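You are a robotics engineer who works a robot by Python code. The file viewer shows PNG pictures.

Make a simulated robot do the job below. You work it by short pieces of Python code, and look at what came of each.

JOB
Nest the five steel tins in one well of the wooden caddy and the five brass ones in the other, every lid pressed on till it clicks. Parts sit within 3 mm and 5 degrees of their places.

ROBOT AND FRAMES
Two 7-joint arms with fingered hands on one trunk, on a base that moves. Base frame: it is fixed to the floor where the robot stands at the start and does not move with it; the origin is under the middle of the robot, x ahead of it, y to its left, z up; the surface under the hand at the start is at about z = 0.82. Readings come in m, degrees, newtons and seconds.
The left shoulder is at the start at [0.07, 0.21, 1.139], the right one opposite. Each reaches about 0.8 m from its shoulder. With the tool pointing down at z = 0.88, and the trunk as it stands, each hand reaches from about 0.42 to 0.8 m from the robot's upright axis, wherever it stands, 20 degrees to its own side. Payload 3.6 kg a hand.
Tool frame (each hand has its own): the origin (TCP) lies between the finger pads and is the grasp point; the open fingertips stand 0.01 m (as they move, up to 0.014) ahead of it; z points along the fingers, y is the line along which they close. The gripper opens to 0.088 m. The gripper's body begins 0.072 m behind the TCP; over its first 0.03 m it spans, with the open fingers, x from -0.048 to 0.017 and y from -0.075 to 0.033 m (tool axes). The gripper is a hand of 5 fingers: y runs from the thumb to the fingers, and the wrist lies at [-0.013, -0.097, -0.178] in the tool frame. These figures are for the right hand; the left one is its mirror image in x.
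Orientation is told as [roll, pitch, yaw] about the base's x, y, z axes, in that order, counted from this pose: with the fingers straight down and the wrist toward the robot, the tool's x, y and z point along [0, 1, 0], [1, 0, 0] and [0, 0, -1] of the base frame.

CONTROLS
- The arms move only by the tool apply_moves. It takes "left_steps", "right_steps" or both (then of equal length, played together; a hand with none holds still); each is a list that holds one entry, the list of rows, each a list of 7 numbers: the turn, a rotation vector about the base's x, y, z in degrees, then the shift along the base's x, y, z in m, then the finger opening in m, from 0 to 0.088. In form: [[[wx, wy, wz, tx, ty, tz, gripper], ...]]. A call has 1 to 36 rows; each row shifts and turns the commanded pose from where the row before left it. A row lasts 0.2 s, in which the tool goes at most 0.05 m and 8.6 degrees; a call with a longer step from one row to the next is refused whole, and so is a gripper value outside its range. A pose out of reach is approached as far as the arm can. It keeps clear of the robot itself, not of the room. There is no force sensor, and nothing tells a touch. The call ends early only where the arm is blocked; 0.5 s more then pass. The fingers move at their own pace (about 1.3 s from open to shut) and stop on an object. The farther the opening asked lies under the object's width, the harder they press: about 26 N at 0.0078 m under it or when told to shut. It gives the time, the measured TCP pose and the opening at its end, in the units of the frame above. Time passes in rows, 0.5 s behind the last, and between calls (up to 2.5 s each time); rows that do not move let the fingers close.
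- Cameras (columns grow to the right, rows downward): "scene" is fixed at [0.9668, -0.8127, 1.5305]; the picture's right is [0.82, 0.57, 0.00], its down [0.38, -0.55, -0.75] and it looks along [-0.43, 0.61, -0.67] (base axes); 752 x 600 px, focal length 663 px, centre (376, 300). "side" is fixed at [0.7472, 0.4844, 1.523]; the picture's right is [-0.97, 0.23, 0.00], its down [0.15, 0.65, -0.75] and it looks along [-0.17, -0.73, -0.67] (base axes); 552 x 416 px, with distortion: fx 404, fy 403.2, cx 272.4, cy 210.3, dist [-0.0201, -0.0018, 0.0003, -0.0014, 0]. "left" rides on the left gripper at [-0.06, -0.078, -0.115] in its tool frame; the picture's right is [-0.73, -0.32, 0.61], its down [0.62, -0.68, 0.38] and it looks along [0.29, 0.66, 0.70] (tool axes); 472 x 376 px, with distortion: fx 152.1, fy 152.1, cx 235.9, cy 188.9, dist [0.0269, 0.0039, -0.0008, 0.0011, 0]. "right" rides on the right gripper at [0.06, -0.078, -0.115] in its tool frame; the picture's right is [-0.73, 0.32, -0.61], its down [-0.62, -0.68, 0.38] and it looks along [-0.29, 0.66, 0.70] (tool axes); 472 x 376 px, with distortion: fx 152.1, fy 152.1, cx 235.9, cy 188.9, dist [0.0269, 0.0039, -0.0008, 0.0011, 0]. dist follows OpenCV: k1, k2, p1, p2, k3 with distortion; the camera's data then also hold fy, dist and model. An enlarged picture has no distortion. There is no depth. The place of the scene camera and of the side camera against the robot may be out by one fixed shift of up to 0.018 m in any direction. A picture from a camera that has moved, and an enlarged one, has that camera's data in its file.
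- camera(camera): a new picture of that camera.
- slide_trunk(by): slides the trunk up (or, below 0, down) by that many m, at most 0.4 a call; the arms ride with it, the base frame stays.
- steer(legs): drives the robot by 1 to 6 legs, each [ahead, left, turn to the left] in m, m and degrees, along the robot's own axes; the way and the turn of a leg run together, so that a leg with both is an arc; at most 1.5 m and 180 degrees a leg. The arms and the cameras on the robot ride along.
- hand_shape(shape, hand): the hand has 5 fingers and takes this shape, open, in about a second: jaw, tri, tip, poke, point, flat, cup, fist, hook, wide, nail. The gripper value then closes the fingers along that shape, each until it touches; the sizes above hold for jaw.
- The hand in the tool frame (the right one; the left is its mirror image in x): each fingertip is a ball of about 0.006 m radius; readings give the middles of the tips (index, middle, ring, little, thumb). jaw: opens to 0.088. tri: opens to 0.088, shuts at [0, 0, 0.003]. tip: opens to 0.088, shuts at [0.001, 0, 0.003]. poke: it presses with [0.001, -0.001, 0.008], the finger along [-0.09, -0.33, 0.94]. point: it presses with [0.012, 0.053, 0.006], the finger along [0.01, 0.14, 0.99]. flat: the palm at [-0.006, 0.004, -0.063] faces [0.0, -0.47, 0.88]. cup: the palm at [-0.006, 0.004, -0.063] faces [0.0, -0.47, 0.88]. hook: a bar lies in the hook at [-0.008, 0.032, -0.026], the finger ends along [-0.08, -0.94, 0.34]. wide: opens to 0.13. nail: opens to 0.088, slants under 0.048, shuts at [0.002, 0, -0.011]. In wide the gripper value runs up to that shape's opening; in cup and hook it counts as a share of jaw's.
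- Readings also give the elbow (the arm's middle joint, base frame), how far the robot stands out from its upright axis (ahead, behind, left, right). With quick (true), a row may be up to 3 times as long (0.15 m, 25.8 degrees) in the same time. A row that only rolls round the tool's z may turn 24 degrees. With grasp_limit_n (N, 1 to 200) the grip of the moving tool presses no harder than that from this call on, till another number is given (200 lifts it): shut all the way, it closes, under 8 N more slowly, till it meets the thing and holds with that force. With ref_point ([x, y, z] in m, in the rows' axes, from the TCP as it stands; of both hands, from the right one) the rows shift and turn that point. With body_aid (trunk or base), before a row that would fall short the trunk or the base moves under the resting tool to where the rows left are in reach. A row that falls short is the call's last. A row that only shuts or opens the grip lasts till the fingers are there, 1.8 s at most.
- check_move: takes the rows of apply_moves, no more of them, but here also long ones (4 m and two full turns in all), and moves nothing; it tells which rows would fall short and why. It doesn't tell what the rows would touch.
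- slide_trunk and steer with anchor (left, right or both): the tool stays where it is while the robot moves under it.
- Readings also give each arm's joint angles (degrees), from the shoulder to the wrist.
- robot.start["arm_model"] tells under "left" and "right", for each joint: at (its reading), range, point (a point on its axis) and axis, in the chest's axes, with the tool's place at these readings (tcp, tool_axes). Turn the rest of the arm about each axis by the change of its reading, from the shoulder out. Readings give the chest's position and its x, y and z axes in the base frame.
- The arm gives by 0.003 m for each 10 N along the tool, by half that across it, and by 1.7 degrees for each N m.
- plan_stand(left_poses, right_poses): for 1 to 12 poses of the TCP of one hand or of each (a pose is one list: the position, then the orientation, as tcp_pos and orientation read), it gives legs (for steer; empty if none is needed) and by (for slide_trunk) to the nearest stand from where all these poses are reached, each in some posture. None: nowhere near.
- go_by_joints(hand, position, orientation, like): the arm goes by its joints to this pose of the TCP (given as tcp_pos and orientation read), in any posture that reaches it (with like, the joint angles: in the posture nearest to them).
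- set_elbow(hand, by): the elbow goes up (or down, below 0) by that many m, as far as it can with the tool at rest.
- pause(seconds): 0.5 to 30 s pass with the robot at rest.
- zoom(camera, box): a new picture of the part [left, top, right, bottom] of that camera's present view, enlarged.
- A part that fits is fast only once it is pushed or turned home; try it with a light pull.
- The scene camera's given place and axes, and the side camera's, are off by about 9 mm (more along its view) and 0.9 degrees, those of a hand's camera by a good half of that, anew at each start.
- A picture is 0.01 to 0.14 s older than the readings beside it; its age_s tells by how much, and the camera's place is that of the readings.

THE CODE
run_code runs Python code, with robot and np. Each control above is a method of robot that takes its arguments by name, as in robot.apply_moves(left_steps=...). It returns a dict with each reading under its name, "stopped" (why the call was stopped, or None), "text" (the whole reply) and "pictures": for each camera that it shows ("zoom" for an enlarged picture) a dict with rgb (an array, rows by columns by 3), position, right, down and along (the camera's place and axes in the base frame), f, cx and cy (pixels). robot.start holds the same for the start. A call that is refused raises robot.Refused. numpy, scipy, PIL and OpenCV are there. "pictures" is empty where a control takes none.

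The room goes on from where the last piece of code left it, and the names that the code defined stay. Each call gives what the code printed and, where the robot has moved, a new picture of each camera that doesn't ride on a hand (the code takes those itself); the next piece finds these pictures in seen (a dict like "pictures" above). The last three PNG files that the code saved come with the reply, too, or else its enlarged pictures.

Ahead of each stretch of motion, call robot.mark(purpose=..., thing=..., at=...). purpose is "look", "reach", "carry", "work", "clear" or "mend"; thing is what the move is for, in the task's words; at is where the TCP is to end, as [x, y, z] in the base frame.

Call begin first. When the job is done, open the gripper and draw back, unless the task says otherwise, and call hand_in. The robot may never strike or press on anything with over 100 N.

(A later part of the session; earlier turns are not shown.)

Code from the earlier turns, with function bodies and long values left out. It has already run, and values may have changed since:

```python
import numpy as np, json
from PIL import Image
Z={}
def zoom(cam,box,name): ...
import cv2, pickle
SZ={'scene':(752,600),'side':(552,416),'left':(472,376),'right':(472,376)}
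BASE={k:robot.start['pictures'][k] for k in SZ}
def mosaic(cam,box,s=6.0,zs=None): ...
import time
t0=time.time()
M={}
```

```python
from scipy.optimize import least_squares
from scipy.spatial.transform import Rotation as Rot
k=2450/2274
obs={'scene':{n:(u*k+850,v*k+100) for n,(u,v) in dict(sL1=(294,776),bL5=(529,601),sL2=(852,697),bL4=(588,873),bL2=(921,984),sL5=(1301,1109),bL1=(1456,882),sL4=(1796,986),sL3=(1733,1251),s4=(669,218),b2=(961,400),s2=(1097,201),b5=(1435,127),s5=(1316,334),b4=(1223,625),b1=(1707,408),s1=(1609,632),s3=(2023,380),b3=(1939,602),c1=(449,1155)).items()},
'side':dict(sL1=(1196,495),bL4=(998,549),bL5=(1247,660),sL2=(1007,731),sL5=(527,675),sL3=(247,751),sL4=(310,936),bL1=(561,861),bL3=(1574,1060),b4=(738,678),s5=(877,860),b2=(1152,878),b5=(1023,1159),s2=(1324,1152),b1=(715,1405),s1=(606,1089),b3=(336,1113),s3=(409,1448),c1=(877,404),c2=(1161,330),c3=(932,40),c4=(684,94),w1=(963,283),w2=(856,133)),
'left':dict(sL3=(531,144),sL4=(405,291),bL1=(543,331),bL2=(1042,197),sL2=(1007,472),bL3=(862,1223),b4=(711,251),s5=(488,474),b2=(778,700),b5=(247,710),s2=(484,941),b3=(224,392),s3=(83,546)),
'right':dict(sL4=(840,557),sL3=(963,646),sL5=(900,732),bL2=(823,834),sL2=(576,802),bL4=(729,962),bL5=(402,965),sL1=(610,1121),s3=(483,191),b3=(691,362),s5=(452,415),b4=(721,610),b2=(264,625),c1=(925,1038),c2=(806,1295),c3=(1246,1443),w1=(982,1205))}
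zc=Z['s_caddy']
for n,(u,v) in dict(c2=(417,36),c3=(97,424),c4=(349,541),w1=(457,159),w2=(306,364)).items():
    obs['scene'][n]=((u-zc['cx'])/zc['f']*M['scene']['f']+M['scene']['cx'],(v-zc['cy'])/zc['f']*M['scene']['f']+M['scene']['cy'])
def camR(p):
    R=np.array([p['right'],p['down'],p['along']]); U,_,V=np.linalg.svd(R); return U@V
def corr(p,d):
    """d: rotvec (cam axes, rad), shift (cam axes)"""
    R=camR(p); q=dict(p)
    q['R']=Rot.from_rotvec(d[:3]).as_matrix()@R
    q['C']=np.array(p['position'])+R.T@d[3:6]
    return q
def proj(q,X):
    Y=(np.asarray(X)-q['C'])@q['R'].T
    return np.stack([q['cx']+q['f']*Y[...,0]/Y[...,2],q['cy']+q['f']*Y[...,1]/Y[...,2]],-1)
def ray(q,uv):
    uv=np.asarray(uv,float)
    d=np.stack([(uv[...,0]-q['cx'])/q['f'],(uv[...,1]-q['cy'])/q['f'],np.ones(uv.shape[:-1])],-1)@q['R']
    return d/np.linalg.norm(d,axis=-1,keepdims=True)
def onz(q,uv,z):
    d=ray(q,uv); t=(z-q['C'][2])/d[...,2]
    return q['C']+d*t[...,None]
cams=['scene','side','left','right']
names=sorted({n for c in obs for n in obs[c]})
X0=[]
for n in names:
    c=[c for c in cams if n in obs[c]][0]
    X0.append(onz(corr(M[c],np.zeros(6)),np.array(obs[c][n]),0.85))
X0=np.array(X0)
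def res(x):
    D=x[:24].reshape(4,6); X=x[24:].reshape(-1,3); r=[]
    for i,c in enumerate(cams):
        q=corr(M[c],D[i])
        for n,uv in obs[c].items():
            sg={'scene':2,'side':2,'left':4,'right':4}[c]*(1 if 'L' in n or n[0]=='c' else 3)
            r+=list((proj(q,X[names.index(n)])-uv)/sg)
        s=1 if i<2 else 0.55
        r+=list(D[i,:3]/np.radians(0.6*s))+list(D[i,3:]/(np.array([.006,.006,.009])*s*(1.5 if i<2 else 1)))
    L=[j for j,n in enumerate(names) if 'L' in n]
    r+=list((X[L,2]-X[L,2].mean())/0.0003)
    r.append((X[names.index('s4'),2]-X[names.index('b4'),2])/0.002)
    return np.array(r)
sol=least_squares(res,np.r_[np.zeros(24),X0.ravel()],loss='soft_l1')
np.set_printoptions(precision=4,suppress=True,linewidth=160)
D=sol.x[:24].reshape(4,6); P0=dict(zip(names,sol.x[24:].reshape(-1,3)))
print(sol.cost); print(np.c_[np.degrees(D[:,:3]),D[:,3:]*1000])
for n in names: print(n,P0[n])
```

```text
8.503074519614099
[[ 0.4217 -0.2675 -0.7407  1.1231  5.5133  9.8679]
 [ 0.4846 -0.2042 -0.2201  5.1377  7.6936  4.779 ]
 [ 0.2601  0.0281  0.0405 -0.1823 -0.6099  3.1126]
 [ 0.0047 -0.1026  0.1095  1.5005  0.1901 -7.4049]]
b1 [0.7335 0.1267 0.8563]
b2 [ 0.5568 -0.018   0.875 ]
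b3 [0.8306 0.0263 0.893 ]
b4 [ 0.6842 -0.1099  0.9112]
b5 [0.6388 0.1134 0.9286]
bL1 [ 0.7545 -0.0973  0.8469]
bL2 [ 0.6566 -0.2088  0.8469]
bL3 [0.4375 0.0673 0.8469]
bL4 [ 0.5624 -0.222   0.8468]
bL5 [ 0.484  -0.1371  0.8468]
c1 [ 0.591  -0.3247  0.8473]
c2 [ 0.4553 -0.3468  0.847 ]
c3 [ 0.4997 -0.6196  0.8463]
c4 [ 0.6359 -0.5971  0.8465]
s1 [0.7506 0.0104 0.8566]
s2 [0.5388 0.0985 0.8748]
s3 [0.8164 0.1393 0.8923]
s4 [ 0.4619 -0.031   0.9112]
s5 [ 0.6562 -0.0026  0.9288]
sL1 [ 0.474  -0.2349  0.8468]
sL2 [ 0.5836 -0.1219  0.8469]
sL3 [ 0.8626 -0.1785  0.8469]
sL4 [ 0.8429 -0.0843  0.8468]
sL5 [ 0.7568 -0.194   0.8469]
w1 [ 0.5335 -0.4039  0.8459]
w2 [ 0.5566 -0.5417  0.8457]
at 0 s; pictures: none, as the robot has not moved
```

```python
from scipy.ndimage import map_coordinates, gaussian_filter
Q={c:corr(M[c],D[i]) for i,c in enumerate(cams)}
def circ(c,r,th):
    return np.stack([c[0]+r*np.cos(th),c[1]+r*np.sin(th),np.full_like(th,c[2])],-1)
def rectify(q,c,half,z=None,ppm=8000):
    """top view of plane z about c"""
    z=c[2] if z is None else z
    n=int(2*half*ppm); g=(np.arange(n)+.5)/ppm-half
    X=np.stack([c[0]-g[:,None]+0*g[None,:],c[1]-g[None,:]+0*g[:,None],np.full((n,n),z)],-1)
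    uv=(proj(q,X)-0.5).astype(np.float32)
    return cv2.remap(q['rgb'],uv[...,0],uv[...,1],cv2.INTER_CUBIC)
def gam(a,g=0.6): return (255*(a/255.)**g).astype(np.uint8)
rows=[]
for n in ['s1','b2','s5']:
    rows.append(np.hstack([gam(rectify(Q[c],P0[n],0.05,ppm=4500)) for c in cams]))
Image.fromarray(np.vstack(rows)).save('t.png')
a=M['scene']['rgb']; b=M['side']['rgb']
def crop(q,X,half,s=2):
    u,v=proj(q,X); u=int(u);v=int(v)
    im=Image.fromarray(q['rgb']).crop((u-half,v-half,u+half,v+half))
    return np.array(im.resize((int(2*half*s),int(2*half*s)),Image.BICUBIC))
Image.fromarray(gam(np.vstack([np.hstack([crop(Q[c],P0[n]-[0,0,.01],110,3) for n in ['sL1','bL1']]) for c in ['scene','side']]),0.5)).save('t2.png')
```

```text
at 0 s; pictures: t.png, t2.png
```

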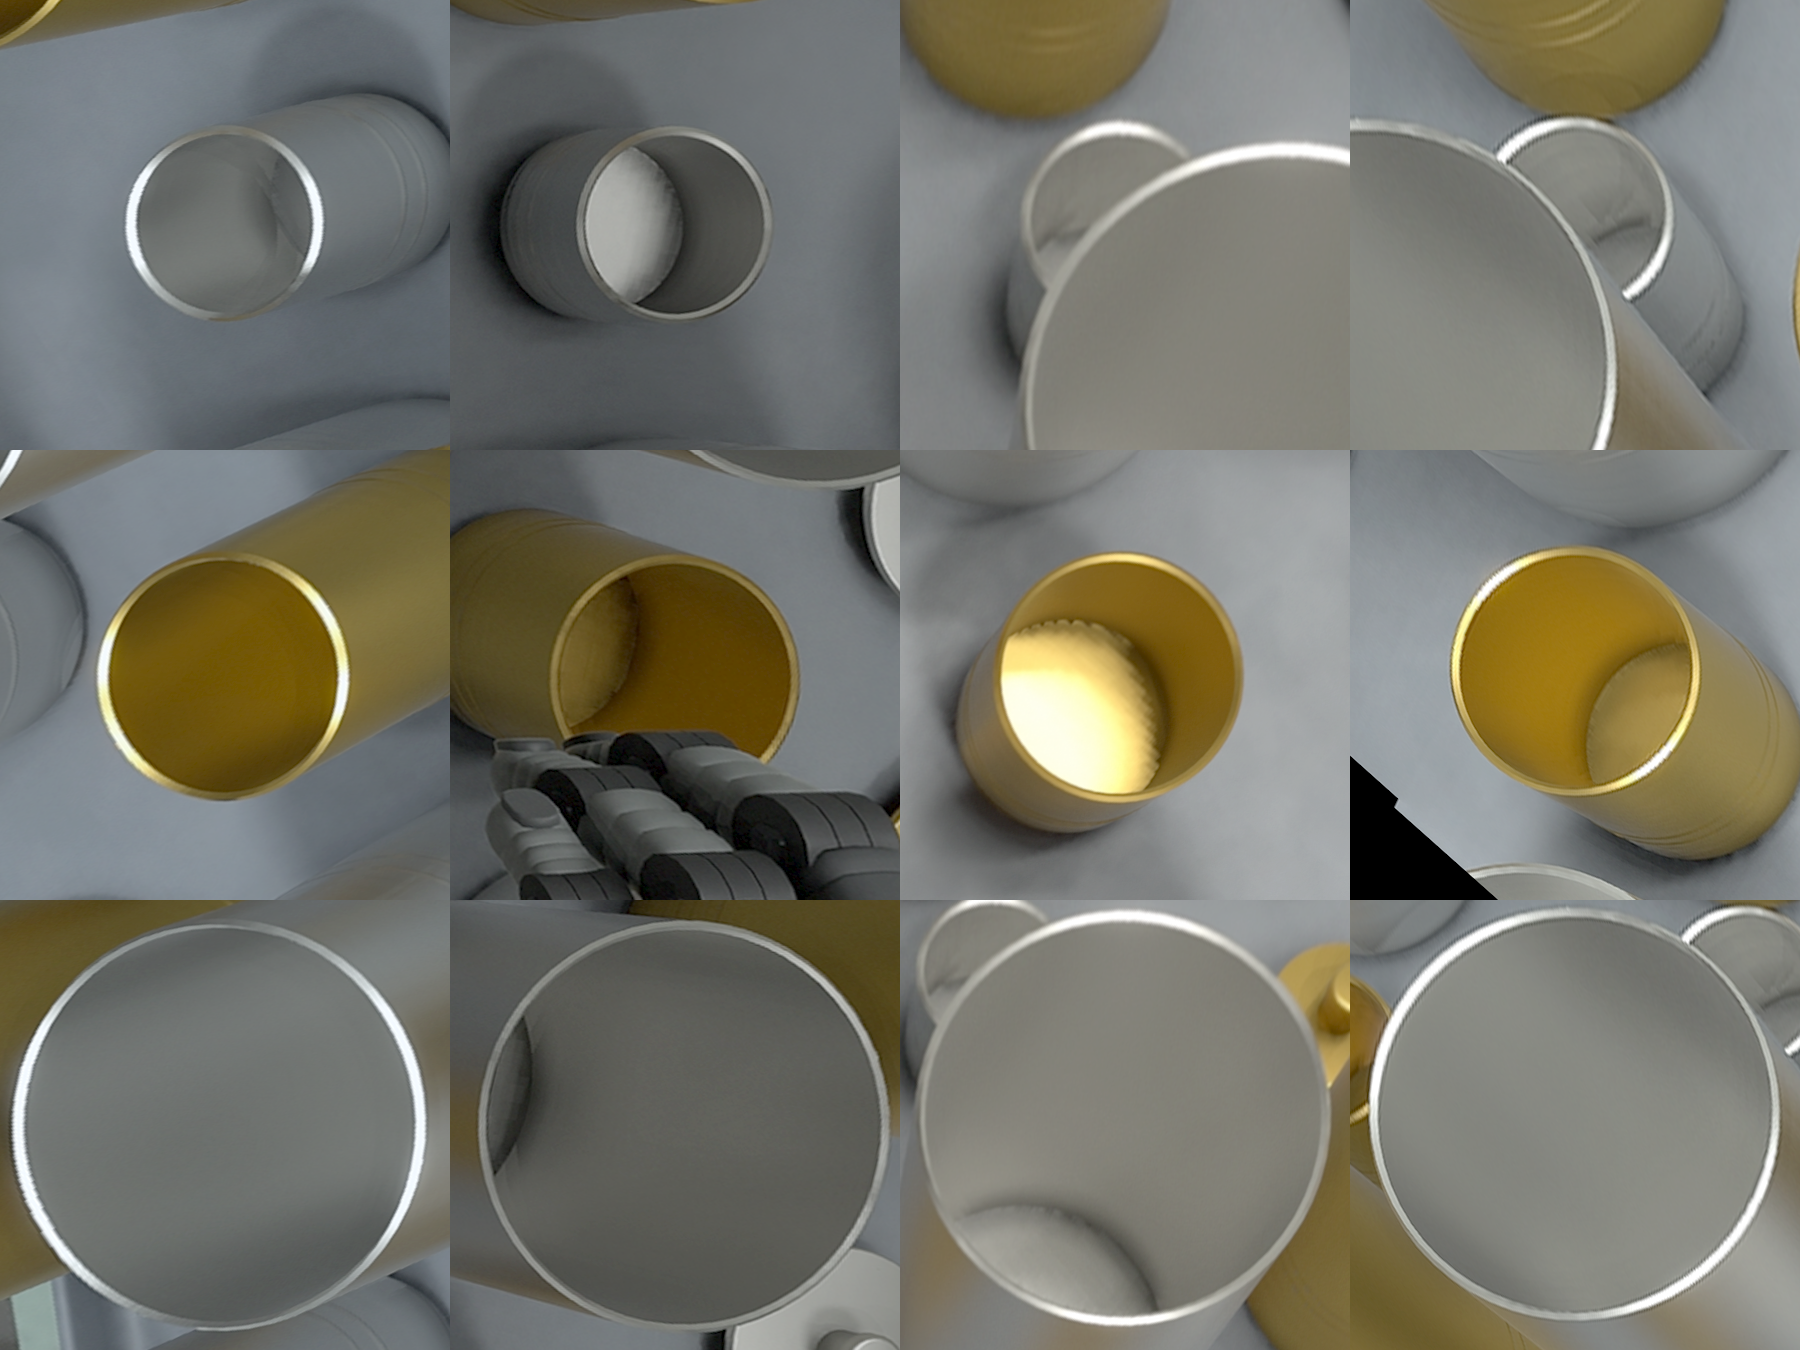

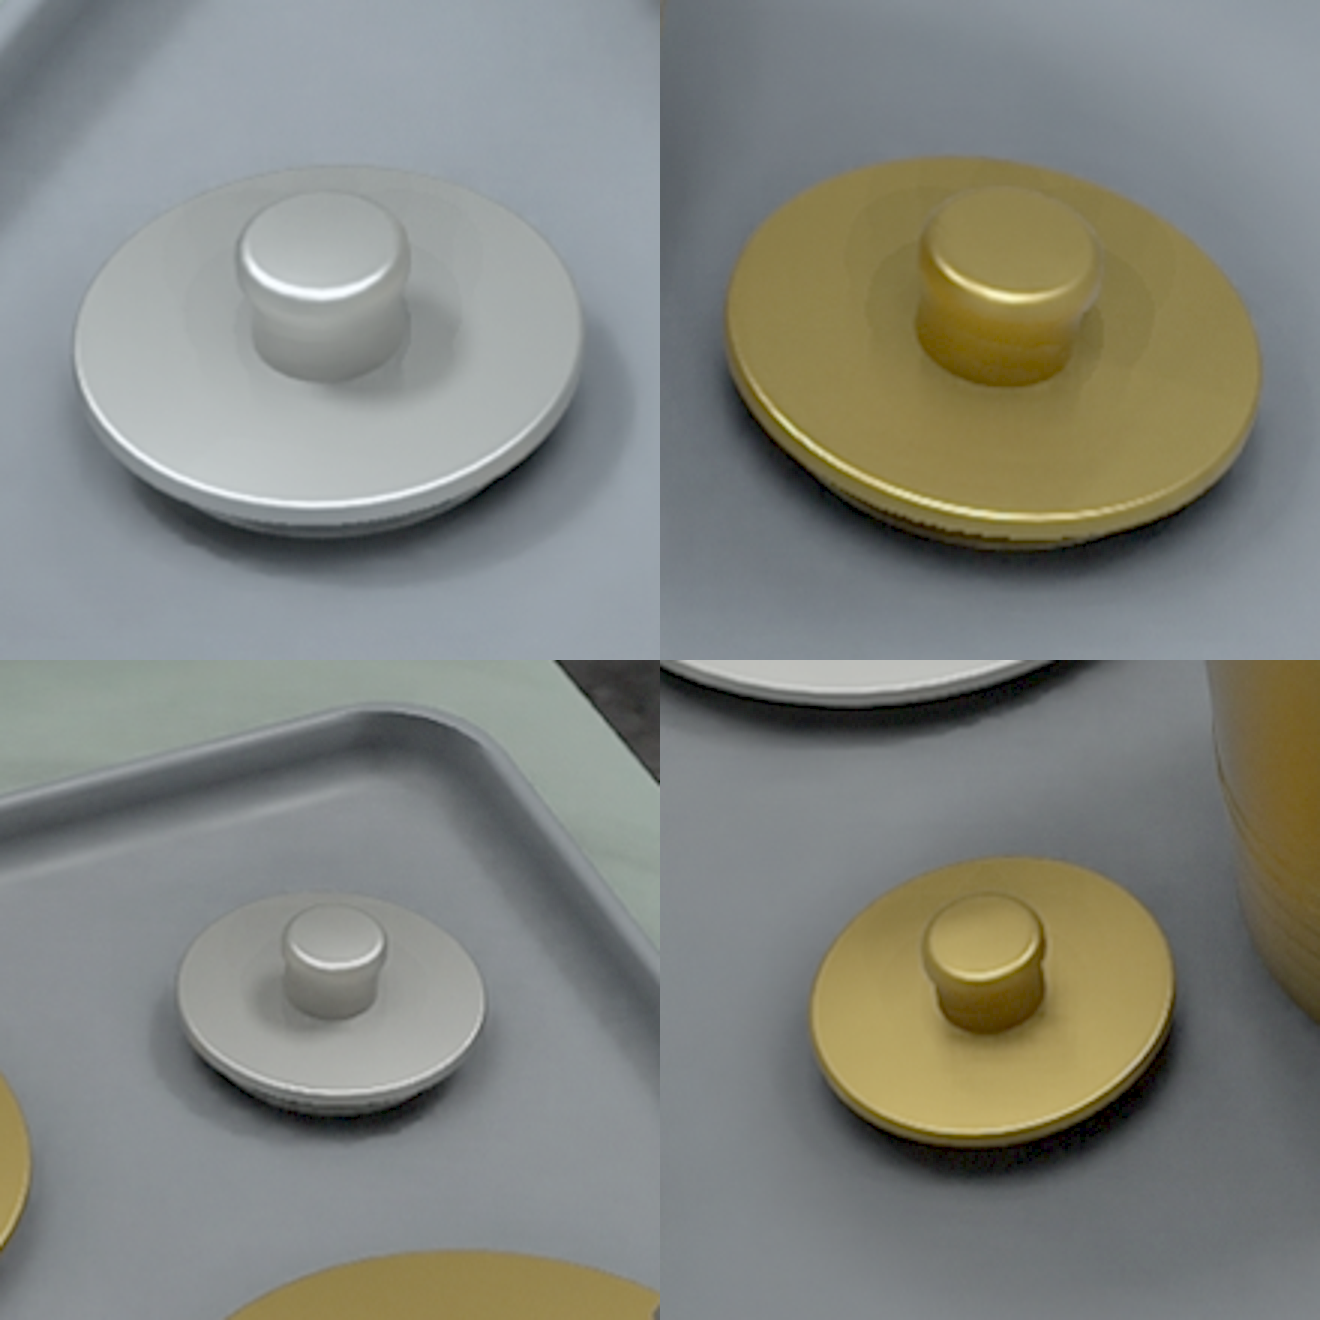

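```python
from scipy.ndimage import gaussian_filter1d
RO={i:0.021+0.006*(i-1) for i in range(1,6)}
def lum(q):
    if 'L' not in q: q['L']=np.log(gaussian_filter(q['rgb'].astype(np.float32),(0.7,0.7,0))+12)
    return q['L']
def find(q,c,r,mode,w=0.003,th=None,thr=0.06,axes=None):
    th=np.linspace(0,2*np.pi,90,endpoint=False) if th is None else th
    s=np.arange(-w-0.002,w+0.002,0.00005)
    ex,ey=(np.array([1.,0,0]),np.array([0,1.,0])) if axes is None else axes
    X=np.asarray(c)+(r+s)[None,:,None]*(np.cos(th)[:,None,None]*ex+np.sin(th)[:,None,None]*ey)
    uv=proj(q,X); L=lum(q); H,W=L.shape[:2]
    ok=(uv[...,0]>2).all(1)&(uv[...,1]>2).all(1)&(uv[...,0]<W-2).all(1)&(uv[...,1]<H-2).all(1)
    pr=np.stack([map_coordinates(L[...,k],[uv[...,1]-.5,uv[...,0]-.5],order=1,mode='nearest') for k in range(3)],-1)
    ok&=(pr.max(-1)>np.log(13)).all(1)
    if mode=='ridge':
        g=gaussian_filter1d(pr[...,:2].mean(-1),10,axis=1); n=32
        sc=np.full_like(g,-9); sc[:,n:-n]=g[:,n:-n]-0.5*(g[:,:-2*n]+g[:,2*n:])-0.25*abs(g[:,:-2*n]-g[:,2*n:])
    else:
        g=gaussian_filter1d(pr,4,axis=1,order=1)*12
        sc=np.linalg.norm(g,axis=-1)
    sc[:,abs(s)>w]=-9
    j=sc.argmax(1); i=np.arange(len(th)); ok&=(sc[i,j]>thr)&(abs(s[j])<w-0.0001)
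    return uv[i,j][ok],X[i,j][ok],th[ok]
tins=[m+str(i) for m in 'sb' for i in range(1,6)]; lids=[m+'L'+str(i) for m in 'sb' for i in range(1,6)]
OB={n:P0[n].copy() for n in tins+lids+['w1','w2']}
for n in lids: OB[n][2]-=0.010
def occl(q,X,skip):
    out=np.zeros(len(X),bool); t=np.linspace(0.0,0.2,80)
    d=q['C']-X; d/=np.linalg.norm(d,axis=1,keepdims=True)
    Pt=X[:,None]+t[None,:,None]*d[:,None]
    for n in tins:
        if n==skip: continue
        out|=((np.linalg.norm(Pt[...,:2]-OB[n][:2],axis=-1)<RO[int(n[-1])]+0.003)&(Pt[...,2]<OB[n][2]+0.003)).any(1)
    return out
from matplotlib.path import Path as MP
```

```text
Traceback (most recent call last):
  File "code7", line 36, in <module>
    from matplotlib.path import Path as MP
ModuleNotFoundError: No module named 'matplotlib'
at 0 s; pictures: none, as the robot has not moved
```

```python
MASK={'side':np.array([(1180,860),(1190,750),(1310,590),(1700,380),(1920,380),(1920,600),(1660,820),(1500,800),(1320,965),(1225,975)],np.float32),
      'right':np.array([(985,1380),(990,1300),(1060,1200),(1200,1100),(1350,1100),(1350,1250),(1150,1350),(1050,1390)],np.float32)}
RW=0.048
def collect(w):
    E=[]
    for ci,c in enumerate(cams):
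        q=Q[c]
        for n in OB:
            if n in tins: uv,X,th=find(q,OB[n],RAD[n],'ridge',w)
            else:
                uv,X,th=find(q,OB[n],RAD[n],'edge',w)
                if len(uv)==0: continue
                d=q['C'][:2]-OB[n][:2]; d=d/np.linalg.norm(d)
                cs=np.cos(th)*d[0]+np.sin(th)*d[1]
                m=(cs<0.1) if n in lids else np.ones(len(th),bool)
                uv,X=uv[m],X[m]
            if len(uv)==0: continue
            m=~occl(q,X,n)
            if c in MASK: m&=np.array([cv2.pointPolygonTest(MASK[c],(float(a),float(b)),False)<0 for a,b in uv])
            if m.sum()>8: E.append((ci,n,uv[m]))
    return E
RAD={n:(RO[int(n[-1])]-0.001 if n in tins else RO[int(n[-1])] if n in lids else RW) for n in OB}
on=list(OB)
def res2(x,E):
    D=x[:24].reshape(4,6); V=x[24:].reshape(-1,4); r=[]
    qs=[corr(M[c],D[i]) for i,c in enumerate(cams)]
    for ci,n,uv in E:
        v=V[on.index(n)]; X=onz(qs[ci],uv,v[2])
        r.append((np.linalg.norm(X[:,:2]-v[:2],axis=1)-v[3])/(0.0003 if ci<2 else 0.0005))
    for i in range(4):
        s=1 if i<2 else 0.55
        r+=[D[i,:3]/np.radians(0.6*s),D[i,3:]/(np.array([.006,.006,.009])*s*(1.5 if i<2 else 1))]
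    L=[on.index(n) for n in lids]
    r.append((V[L,2]-V[L,2].mean())/0.00003)
    for i in range(1,6):
        a,b=on.index('s%d'%i),on.index('b%d'%i); r.append((V[a,2:]-V[b,2:])/0.00005)
        a,b=on.index('sL%d'%i),on.index('bL%d'%i); r.append((V[a,3:]-V[b,3:])/0.00005)
    r.append((V[-1,2:]-V[-2,2:])/0.00005)
    return np.concatenate(r)
for w in [0.003,0.0015,0.001]:
    E=collect(w)
    x0=np.r_[D.ravel(),np.array([np.r_[OB[n],RAD[n]] for n in on]).ravel()]
    sol=least_squares(res2,x0,args=(E,),loss='soft_l1',x_scale=0.001,max_nfev=25)
    D=sol.x[:24].reshape(4,6); V=sol.x[24:].reshape(-1,4)
    for n,v in zip(on,V): OB[n]=v[:3].copy(); RAD[n]=v[3]
    Q={c:dict(corr(M[c],D[i]),L=lum(Q[c])) for i,c in enumerate(cams)}
    print(w,sol.cost,len(sol.fun),np.median(abs(sol.fun)))
print(np.c_[np.degrees(D[:,:3]),D[:,3:]*1000])
for n in on: print(n,OB[n],round(RAD[n]*2,4))
```

```text
0.003 336.18995916957414 4739 0.035952872397882064
0.0015 26.816542032011448 51 3.564590126961682e-19
0.001 3.3408964483783166e-10 51 2.4892580445974967e-34
[[ 0.     -0.     -0.      0.     -0.0001  0.0003]
 [-0.      0.      0.     -0.      0.      0.    ]
 [ 0.     -0.      0.      0.     -0.     -0.    ]
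 [ 0.     -0.     -0.     -0.      0.      0.    ]]
s1 [ 0.4717 -0.0198  1.1591] 0.0028
s2 [ 0.457  -0.0137  1.1603] 0.0037
s3 [ 0.4763 -0.0109  1.1616] 0.0045
s4 [ 0.4517 -0.0227  1.1629] 0.0054
s5 [ 0.4652 -0.0207  1.1642] 0.0062
b1 [ 0.4705 -0.0118  1.1591] 0.0028
b2 [ 0.4582 -0.0218  1.1603] 0.0037
b3 [ 0.4773 -0.0187  1.1616] 0.0045
b4 [ 0.4671 -0.0282  1.1629] 0.0054
b5 [ 0.464  -0.0127  1.1642] 0.0062
sL1 [ 0.4525 -0.0369  1.1577] 0.003
sL2 [ 0.4601 -0.029   1.1577] 0.0038
sL3 [ 0.4795 -0.033   1.1577] 0.0046
sL4 [ 0.4781 -0.0264  1.1577] 0.0055
sL5 [ 0.4721 -0.034   1.1577] 0.0063
bL1 [ 0.472  -0.0273  1.1577] 0.003
bL2 [ 0.4652 -0.035   1.1577] 0.0038
bL3 [ 0.45   -0.0159  1.1577] 0.0046
bL4 [ 0.4586 -0.036   1.1577] 0.0055
bL5 [ 0.4532 -0.03    1.1577] 0.0063
w1 [ 0.4567 -0.0486  1.1584] 0.0065
w2 [ 0.4582 -0.0581  1.1584] 0.0065
at 0 s; pictures: none, as the robot has not moved
```

```python
sol0=least_squares(res,np.r_[np.zeros(24),X0.ravel()],loss='soft_l1')
D=sol0.x[:24].reshape(4,6)
OB={n:P0[n].copy() for n in tins+lids+['w1','w2']}
for n in lids: OB[n][2]-=0.010
RAD={n:(RO[int(n[-1])]-0.001 if n in tins else RO[int(n[-1])] if n in lids else RW) for n in OB}
Q={c:corr(M[c],D[i]) for i,c in enumerate(cams)}
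def res2(x,E):
    D=x[:24].reshape(4,6); V=x[24:].reshape(-1,4); r=[]
    qs=[corr(M[c],D[i]) for i,c in enumerate(cams)]
    for ci,n,uv in E:
        v=V[on.index(n)]; X=onz(qs[ci],uv,v[2])
        sc=(M[cams[ci]]['position'][2]-0.85)/(qs[ci]['C'][2]-V[10:20,2].mean())
        r.append(sc*(np.linalg.norm(X[:,:2]-v[:2],axis=1)-v[3])/(0.0004 if ci<2 else 0.0007))
    for i in range(4):
        s=1 if i<2 else 0.55
        r+=[D[i,:3]/np.radians(0.6*s),D[i,3:]/(np.array([.006,.006,.009])*s*(1.5 if i<2 else 1))]
    L=[on.index(n) for n in lids]
    r.append((V[L,2]-V[L,2].mean())/0.00003)
    for i in range(1,6):
        a,b=on.index('s%d'%i),on.index('b%d'%i); r.append((V[a,2:]-V[b,2:])/0.00005)
        a,b=on.index('sL%d'%i),on.index('bL%d'%i); r.append((V[a,3:]-V[b,3:])/0.00005)
    r.append((V[-1,2:]-V[-2,2:])/0.00005)
    return np.concatenate(r)
for w in [0.003,0.0015,0.001]:
    E=collect(w)
    x0=np.r_[D.ravel(),np.array([np.r_[OB[n],RAD[n]] for n in on]).ravel()]
    sol=least_squares(res2,x0,args=(E,),loss='soft_l1',x_scale=0.001,max_nfev=25)
    D=sol.x[:24].reshape(4,6); V=sol.x[24:].reshape(-1,4)
    for n,v in zip(on,V): OB[n]=v[:3].copy(); RAD[n]=v[3]
    Q={c:dict(corr(M[c],D[i]),L=lum(Q[c])) for i,c in enumerate(cams)}
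    print(w,sol.cost,len(sol.fun),np.median(abs(sol.fun)))
print(np.c_[np.degrees(D[:,:3]),D[:,3:]*1000])
for n in on: print(n,OB[n],round(RAD[n]*2,4))
```

```text
0.003 901.9861450922695 4739 0.26852523896468505
0.0015 561.4297048673818 4742 0.24935340208406748
0.001 364.44349676505755 4654 0.2314253011923513
[[ 0.4887 -0.4672 -0.7156 -2.3114  4.0697 10.7303]
 [ 0.3112 -0.3599 -0.1933  3.6854 12.6702  3.7444]
 [ 0.4661  0.1255 -0.1087  0.465  -0.2527  3.513 ]
 [ 0.1133  0.1671  0.3479  2.0893 -0.651  -8.9242]]
s1 [0.7505 0.0129 0.855 ] 0.0416
s2 [0.5384 0.1007 0.8734] 0.0536
s3 [0.816  0.1411 0.8919] 0.0656
s4 [ 0.461  -0.0293  0.9103] 0.0775
s5 [ 0.6558 -0.0009  0.9287] 0.0894
b1 [0.7334 0.1292 0.855 ] 0.0416
b2 [ 0.5553 -0.0155  0.8735] 0.0537
b3 [0.8302 0.0287 0.8919] 0.0657
b4 [ 0.6833 -0.1079  0.9104] 0.0777
b5 [0.6388 0.1152 0.9287] 0.0894
sL1 [ 0.4727 -0.2336  0.8351] 0.043
sL2 [ 0.5828 -0.12    0.8351] 0.0551
sL3 [ 0.8626 -0.1769  0.8351] 0.067
sL4 [ 0.8428 -0.0821  0.8351] 0.079
sL5 [ 0.7562 -0.1925  0.8351] 0.0909
bL1 [ 0.7541 -0.0952  0.8351] 0.043
bL2 [ 0.6558 -0.207   0.8351] 0.0551
bL3 [0.4365 0.0692 0.8351] 0.0669
bL4 [ 0.5614 -0.2208  0.8351] 0.079
bL5 [ 0.4826 -0.1348  0.8351] 0.0909
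w1 [ 0.5326 -0.4024  0.8456] 0.0945
w2 [ 0.5551 -0.54    0.8456] 0.0946
at 0 s; pictures: none, as the robot has not moved
```

```python
def near_z(q,c,r,z0,z1,near=True,span=35):
    d=q['C'][:2]-c[:2]; a=np.arctan2(d[1],d[0])+(0 if near else np.pi)
    th=a+np.radians(np.linspace(-span,span,30)); zs=np.arange(z0,z1,0.0001); L=lum(q); out=[]
    for z in zs:
        uv=proj(q,circ([c[0],c[1],z],r,th))
        out.append(np.exp(map_coordinates(L[...,1],[uv[:,1]-.5,uv[:,0]-.5],order=1)).mean())
    return zs,np.array(out)
def show_prof(zs,o): 
    g=np.gradient(gaussian_filter1d(o,1.5)); 
    idx=[i for i in range(1,len(g)-1) if abs(g[i])>abs(g[i-1]) and abs(g[i])>=abs(g[i+1]) and abs(g[i])>0.5]
    return [(round(zs[i],4),round(g[i],1)) for i in idx]
for c in ['scene','side']:
    for n in ['b4','b3','s1','b2','b1','s2']:
        print(c,n,show_prof(*near_z(Q[c],OB[n],RO[int(n[1])]+0.0005,0.818,0.836)))
    for n in ['bL4','sL1','sL2','bL1']:
        print(c,n,'edge',show_prof(*near_z(Q[c],OB[n],RAD[n],0.824,0.840,span=20)))
        print(c,n,'knob near',show_prof(*near_z(Q[c],OB[n],0.007,0.830,0.852)))
        print(c,n,'knob far',show_prof(*near_z(Q[c],OB[n],0.007,0.840,0.852,near=False)))
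    for n in ['w1','w2']:
        print(c,n,show_prof(*near_z(Q[c],OB[n],RAD[n],0.825,0.850,near=False)))
def overlay(q,X,half,circles,s=2,g=0.6):
    u,v=proj(q,X); u=int(u);v=int(v)
    im=gam(crop(q,X,half,s),g).copy()
    for c,r,col in circles:
        uv=(proj(q,circ(c,r,np.linspace(0,2*np.pi,72)))-[u-half,v-half])*s
        for a in uv: cv2.circle(im,(int(a[0]),int(a[1])),1,col,-1)
    return im
n='bL1'; o=OB[n]
cs=[(o,0.0215,(255,0,0)),(o+[0,0,.011],0.007,(0,255,0)),(o,0.0065,(0,0,255)),(o-[0,0,.008],0.019,(0,255,255))]
n='s1'; o2=OB[n]
cs2=[(o2+[0,0,.0],0.0215,(255,0,0)),([o2[0],o2[1],0.826],0.0215,(0,255,255))]
Image.fromarray(np.vstack([np.hstack([overlay(Q[c],o,110,cs,3),overlay(Q[c],o2-[0,0,.015],110,cs2,3)]) for c in ['scene','side']])).save('t.png')
```

```text
scene b4 [(np.float64(0.8274), np.float32(-2.7)), (np.float64(0.8293), np.float32(2.0))]
scene b3 [(np.float64(0.8274), np.float32(-2.9)), (np.float64(0.8288), np.float32(1.2)), (np.float64(0.8295), np.float32(0.8))]
scene s1 [(np.float64(0.8272), np.float32(-2.5)), (np.float64(0.829), np.float32(1.9)), (np.float64(0.8352), np.float32(1.0))]
scene b2 [(np.float64(0.8272), np.float32(-2.8)), (np.float64(0.8286), np.float32(0.7)), (np.float64(0.8296), np.float32(0.7))]
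scene b1 [(np.float64(0.827), np.float32(-2.5)), (np.float64(0.8284), np.float32(0.5)), (np.float64(0.8295), np.float32(0.7)), (np.float64(0.8351), np.float32(1.0))]
scene s2 [(np.float64(0.8216), np.float32(1.3)), (np.float64(0.8239), np.float32(-1.5)), (np.float64(0.8273), np.float32(-2.8)), (np.float64(0.8286), np.float32(1.5))]
scene bL4 edge [(np.float64(0.825), np.float32(-0.9)), (np.float64(0.8276), np.float32(-1.8)), (np.float64(0.8331), np.float32(4.2)), (np.float64(0.8352), np.float32(15.9)), (np.float64(0.836), np.float32(-10.1))]
scene bL4 knob near [(np.float64(0.834), np.float32(-0.7)), (np.float64(0.836), np.float32(-3.4)), (np.float64(0.8371), np.float32(0.5)), (np.float64(0.8398), np.float32(0.5)), (np.float64(0.8421), np.float32(0.7)), (np.float64(0.8433), np.float32(0.7)), (np.float64(0.8457), np.float32(15.5)), (np.float64(0.8467), np.float32(-13.4))]
scene bL4 knob far [(np.float64(0.8448), np.float32(-1.0)), (np.float64(0.8456), np.float32(0.7))]
scene sL1 edge [(np.float64(0.825), np.float32(-1.1)), (np.float64(0.8268), np.float32(-1.8)), (np.float64(0.8282), np.float32(-1.6)), (np.float64(0.8315), np.float32(2.0)), (np.float64(0.8329), np.float32(6.5)), (np.float64(0.8348), np.float32(15.8)), (np.float64(0.8357), np.float32(-8.5))]
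scene sL1 knob near [(np.float64(0.8336), np.float32(-1.4)), (np.float64(0.8357), np.float32(-3.1)), (np.float64(0.8379), np.float32(0.7)), (np.float64(0.8392), np.float32(0.5)), (np.float64(0.8405), np.float32(0.9)), (np.float64(0.8421), np.float32(1.0)), (np.float64(0.8436), np.float32(-0.6)), (np.float64(0.8454), np.float32(14.2)), (np.float64(0.8465), np.float32(-10.3)), (np.float64(0.8482), np.float32(-0.6))]
scene sL1 knob far [(np.float64(0.8447), np.float32(-1.6)), (np.float64(0.8485), np.float32(0.7))]
scene sL2 edge [(np.float64(0.8276), np.float32(-2.5)), (np.float64(0.8315), np.float32(2.0)), (np.float64(0.8329), np.float32(6.9)), (np.float64(0.8348), np.float32(15.1)), (np.float64(0.8357), np.float32(-10.8))]
scene sL2 knob near [(np.float64(0.8338), np.float32(-0.7)), (np.float64(0.8357), np.float32(-2.6)), (np.float64(0.8379), np.float32(0.7)), (np.float64(0.8392), np.float32(0.5)), (np.float64(0.8406), np.float32(0.8)), (np.float64(0.8421), np.float32(1.0)), (np.float64(0.8437), np.float32(-0.6)), (np.float64(0.8453), np.float32(14.7)), (np.float64(0.8464), np.float32(-13.8))]
scene sL2 knob far [(np.float64(0.8449), np.float32(-1.2))]
scene bL1 edge [(np.float64(0.8281), np.float32(-1.5)), (np.float64(0.8317), np.float32(1.2)), (np.float64(0.8331), np.float32(5.2)), (np.float64(0.835), np.float32(14.0)), (np.float64(0.8358), np.float32(-11.5))]
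scene bL1 knob near [(np.float64(0.8359), np.float32(-2.5)), (np.float64(0.8423), np.float32(0.6)), (np.float64(0.8434), np.float32(0.9)), (np.float64(0.8456), np.float32(12.2)), (np.float64(0.8466), np.float32(-12.1))]
scene bL1 knob far [(np.float64(0.8454), np.float32(-0.8)), (np.float64(0.8486), np.float32(0.6))]
scene w1 [(np.float64(0.8305), np.float32(1.8)), (np.float64(0.8318), np.float32(-2.9)), (np.float64(0.8462), np.float32(3.9)), (np.float64(0.8473), np.float32(-1.5))]
scene w2 [(np.float64(0.8254), np.float32(-0.7)), (np.float64(0.8301), np.float32(1.5)), (np.float64(0.8317), np.float32(-2.5)), (np.float64(0.8467), np.float32(4.3)), (np.float64(0.848), np.float32(-0.6))]
side b4 []
side b3 [(np.float64(0.8266), np.float32(-0.5))]
side s1 [(np.float64(0.8294), np.float32(1.0)), (np.float64(0.8318), np.float32(0.6))]
side b2 [(np.float64(0.8262), np.float32(-0.5)), (np.float64(0.8296), np.float32(0.8))]
side b1 []
side s2 [(np.float64(0.8295), np.float32(1.1))]
side bL4 edge [(np.float64(0.8264), np.float32(-1.9)), (np.float64(0.8331), np.float32(2.1)), (np.float64(0.8352), np.float32(7.4)), (np.float64(0.8363), np.float32(-2.7))]
side bL4 knob near [(np.float64(0.8332), np.float32(-0.7)), (np.float64(0.8359), np.float32(-2.2)), (np.float64(0.8432), np.float32(0.6)), (np.float64(0.8456), np.float32(8.3)), (np.float64(0.847), np.float32(-5.5))]
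side bL4 knob far []
side sL1 edge [(np.float64(0.8266), np.float32(-1.7)), (np.float64(0.8316), np.float32(1.4)), (np.float64(0.8333), np.float32(2.6)), (np.float64(0.8351), np.float32(8.2)), (np.float64(0.8363), np.float32(-2.8))]
side sL1 knob near [(np.float64(0.8332), np.float32(-1.3)), (np.float64(0.836), np.float32(-2.2)), (np.float64(0.8427), np.float32(0.7)), (np.float64(0.8456), np.float32(8.2)), (np.float64(0.8469), np.float32(-4.9)), (np.float64(0.8494), np.float32(-0.5))]
side sL1 knob far [(np.float64(0.8448), np.float32(-0.8)), (np.float64(0.8477), np.float32(-0.5))]
side sL2 edge [(np.float64(0.826), np.float32(-0.7)), (np.float64(0.8329), np.float32(1.9)), (np.float64(0.8354), np.float32(4.4))]
side sL2 knob near [(np.float64(0.8334), np.float32(-1.4)), (np.float64(0.8361), np.float32(-2.9)), (np.float64(0.8392), np.float32(0.5)), (np.float64(0.8401), np.float32(0.5)), (np.float64(0.8427), np.float32(0.7)), (np.float64(0.846), np.float32(8.1)), (np.float64(0.8473), np.float32(-3.4))]
side sL2 knob far [(np.float64(0.8447), np.float32(-1.5)), (np.float64(0.8459), np.float32(1.2))]
side bL1 edge [(np.float64(0.8255), np.float32(-1.0)), (np.float64(0.8329), np.float32(2.1)), (np.float64(0.8351), np.float32(9.0)), (np.float64(0.8363), np.float32(-1.2))]
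side bL1 knob near [(np.float64(0.8306), np.float32(-0.8)), (np.float64(0.8332), np.float32(-1.4)), (np.float64(0.8357), np.float32(-1.7)), (np.float64(0.8433), np.float32(0.7)), (np.float64(0.8459), np.float32(8.2)), (np.float64(0.8472), np.float32(-3.4))]
side bL1 knob far [(np.float64(0.8418), np.float32(-0.8)), (np.float64(0.8444), np.float32(-0.9)), (np.float64(0.8457), np.float32(0.5))]
side w1 [(np.float64(0.8313), np.float32(1.2)), (np.float64(0.8327), np.float32(-2.7)), (np.float64(0.8457), np.float32(3.0)), (np.float64(0.8472), np.float32(-1.0))]
side w2 [(np.float64(0.8314), np.float32(1.1)), (np.float64(0.8328), np.float32(-2.9)), (np.float64(0.8456), np.float32(3.4)), (np.float64(0.8471), np.float32(-0.9))]
at 0 s; pictures: t.png
```

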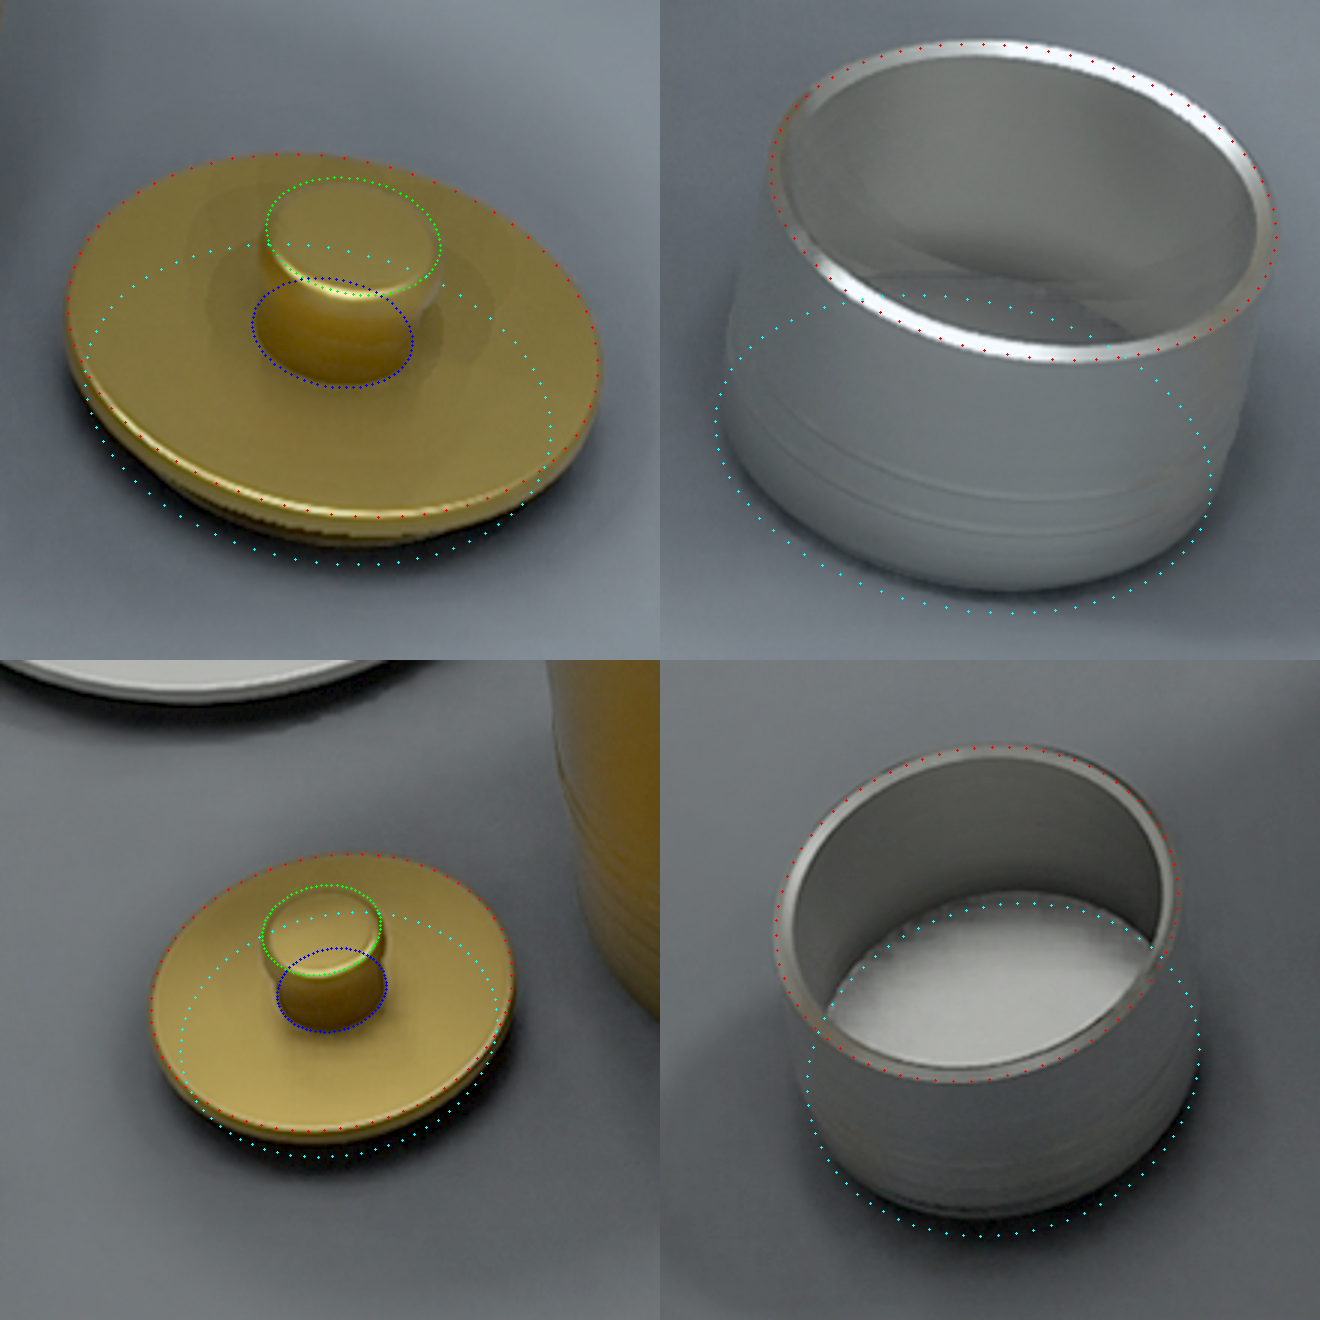

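```python
AM=robot.start['arm_model']
def rodr(a,t):
    K=np.array([[0,-a[2],a[1]],[a[2],0,-a[0]],[-a[1],a[0],0]]); return np.eye(3)+np.sin(t)*K+(1-np.cos(t))*K@K
for h in AM:
    m=AM[h]; m['A']=np.array(m['axis']); m['A']/=np.linalg.norm(m['A'],axis=1,keepdims=True); m['P']=np.array(m['point']); m['q0']=np.array(m['at']); m['rg']=np.array(m['range'])
def fk(h,q,full=False):
    m=AM[h]; R=np.eye(3); t=np.zeros(3); pts=[]; ax=[]
    for i in range(7):
        pts.append(R@m['P'][i]+t); ax.append(R@m['A'][i])
        Ri=rodr(m['A'][i],np.radians(q[i]-m['q0'][i])); t=t+R@(m['P'][i]-Ri@m['P'][i]); R=R@Ri
    p=R@np.array(m['tcp'])+t; Rt=R@np.array(m['tool_axes']).T
    return (p,Rt,np.array(pts),np.array(ax)) if full else (p,Rt)
R0=np.array([[0,1,0],[1,0,0],[0,0,-1.]]).T
def Rori(o): return Rot.from_euler('xyz',o,degrees=True).as_matrix()@R0
def ik(h,p,R,q,margin=4,it=60):
    m=AM[h]; q=np.array(q,float); lo=m['rg'][:,0]+margin; hi=m['rg'][:,1]-margin; lo[3]=max(lo[3],20)
    for _ in range(it):
        pp,RR,pts,ax=fk(h,q,True)
        e=np.r_[p-pp,0.2*Rot.from_matrix(R@RR.T).as_rotvec()]
        if np.linalg.norm(e)<2e-4: break
        J=np.vstack([np.cross(ax,pp-pts).T,0.2*ax.T])
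        free=np.ones(7,bool)
        for _ in range(3):
            Jf=J*free; dq=np.degrees(Jf.T@np.linalg.solve(Jf@Jf.T+1e-4*np.eye(6),e))
            bad=((q<=lo)&(dq<0))|((q>=hi)&(dq>0))
            if not bad.any(): break
            free&=~bad
        dq*=min(1,20/abs(dq).max()); q=np.clip(q+dq,lo,hi)
    return q,np.linalg.norm(e)
def tochest(st,p,yaw):
    bx,by,hd,cz=st; Rz=rodr(np.array([0,0,1.]),np.radians(hd))
    return Rz.T@(np.array(p)-[bx,by,cz]),Rz.T@Rori([0,0,yaw])
TZ={n:OB[n][2]+(0.0095 if n in lids else 0.012) for n in tins+lids}; TZ['w1']=TZ['w2']=0.945
def table(st,h='right',yaws=range(-45,121,15)):
    print('stand',st,'yaws',list(yaws))
    for n in TZ:
        s=''
        for y in yaws:
            p,R=tochest(st,[OB[n][0],OB[n][1],TZ[n]],y)
            q,e=ik(h,p,R,AM[h]['q0'])
            s+=' # ' if e<1e-3 else ' . '
        print('%4s'%n,s)
table((0.12,0.0,20,1.14))
for n,uv in dict(bin=(360,178),chair=(112,325)).items():
    print(n,onz(corr(BASE['scene'],D[0]),np.array(uv),0))
qs=corr(BASE['scene'],D[0]); qd=corr(BASE['side'],D[1])
print('table',[onz(qs,np.array(u),0.823) for u in [(33,598),(388,170),(728,247),(695,590)]])
print('base',[onz(qs,np.array(u),0.2) for u in [(150,365),(160,392),(195,412),(280,292),(255,283)]],[onz(qd,np.array(u),0.2) for u in [(392,360),(400,385),(425,412),(440,305)]])
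```

```text
stand (0.12, 0.0, 20, 1.14) yaws [-45, -30, -15, 0, 15, 30, 45, 60, 75, 90, 105, 120]
  s1  #  #  #  #  #  #  #  .  .  .  .  . 
  s2  #  #  #  #  #  #  #  #  #  #  .  . 
  s3  .  #  #  #  #  #  #  .  .  .  .  . 
  s4  .  .  .  .  .  .  .  .  .  .  .  . 
  s5  #  #  #  #  #  #  #  #  .  .  .  . 
  b1  #  #  #  #  #  #  #  #  .  .  .  . 
  b2  #  #  #  #  .  .  #  #  #  .  .  . 
code11:29: RuntimeWarning: divide by zero encountered in scalar divide
  dq*=min(1,20/abs(dq).max()); q=np.clip(q+dq,lo,hi)
  b3  #  #  #  #  #  #  .  .  .  .  .  . 
  b4  .  #  #  #  #  #  #  .  .  .  .  . 
  b5  #  #  #  #  #  #  #  #  .  .  .  . 
 sL1  .  .  .  .  .  .  .  #  #  #  #  . 
 sL2  .  .  .  #  #  #  #  .  .  .  .  . 
 sL3  #  #  #  #  #  .  .  .  .  .  .  . 
 sL4  #  #  #  #  #  #  .  .  .  .  .  . 
 sL5  #  #  #  #  #  #  .  .  .  .  .  . 
 bL1  #  #  #  #  #  #  .  .  .  .  .  . 
 bL2  .  #  #  #  #  #  #  .  .  .  .  . 
 bL3  #  #  #  #  .  .  .  .  .  #  #  . 
 bL4  .  .  .  .  #  #  #  #  #  #  #  . 
 bL5  .  .  .  .  .  .  .  .  .  .  .  . 
  w1  #  #  #  #  .  #  #  #  #  #  #  . 
  w2  #  #  #  .  #  #  #  #  .  .  .  . 
bin [-0.4731  1.1732  0.    ]
chair [-0.6315 -0.0137  0.    ]
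table [array([ 0.4915, -0.7615,  0.823 ]), array([0.333 , 0.1551, 0.823 ]), array([0.9527, 0.27  , 0.823 ]), array([ 1.0631, -0.365 ,  0.823 ])]
base [array([-0.2141, -0.1627,  0.2   ]), array([-0.1209, -0.2123,  0.2   ]), array([ 0.0009, -0.208 ,  0.2   ]), array([-0.1165,  0.2574,  0.2   ]), array([-0.2067,  0.2466,  0.2   ])] [array([ 0.1816, -0.0792,  0.2   ]), array([0.195 , 0.0067, 0.2   ]), array([0.1586, 0.103 , 0.2   ]), array([-0.0988, -0.2421,  0.2   ])]
at 0 s; pictures: none, as the robot has not moved
```

```python
a=robot.zoom(camera='side',box=[280,230,552,416])['pictures']['zoom']; Z['under']=a
Image.fromarray(gam(a['rgb'],0.5)).resize((1104,int(a['rgb'].shape[0]*2))).save('t.png')
a=robot.zoom(camera='right',box=[0,190,250,376])['pictures']['zoom']; Z['under2']=a
Image.fromarray(gam(a['rgb'],0.5)).resize((944,int(a['rgb'].shape[0]*2))).save('t2.png')
a=robot.zoom(camera='left',box=[100,190,350,376])['pictures']['zoom']; Z['under3']=a
Image.fromarray(gam(a['rgb'],0.5)).resize((944,int(a['rgb'].shape[0]*2))).save('t3.png')
```

```text
at 0 s; pictures: t.png, t2.png, t3.png
```

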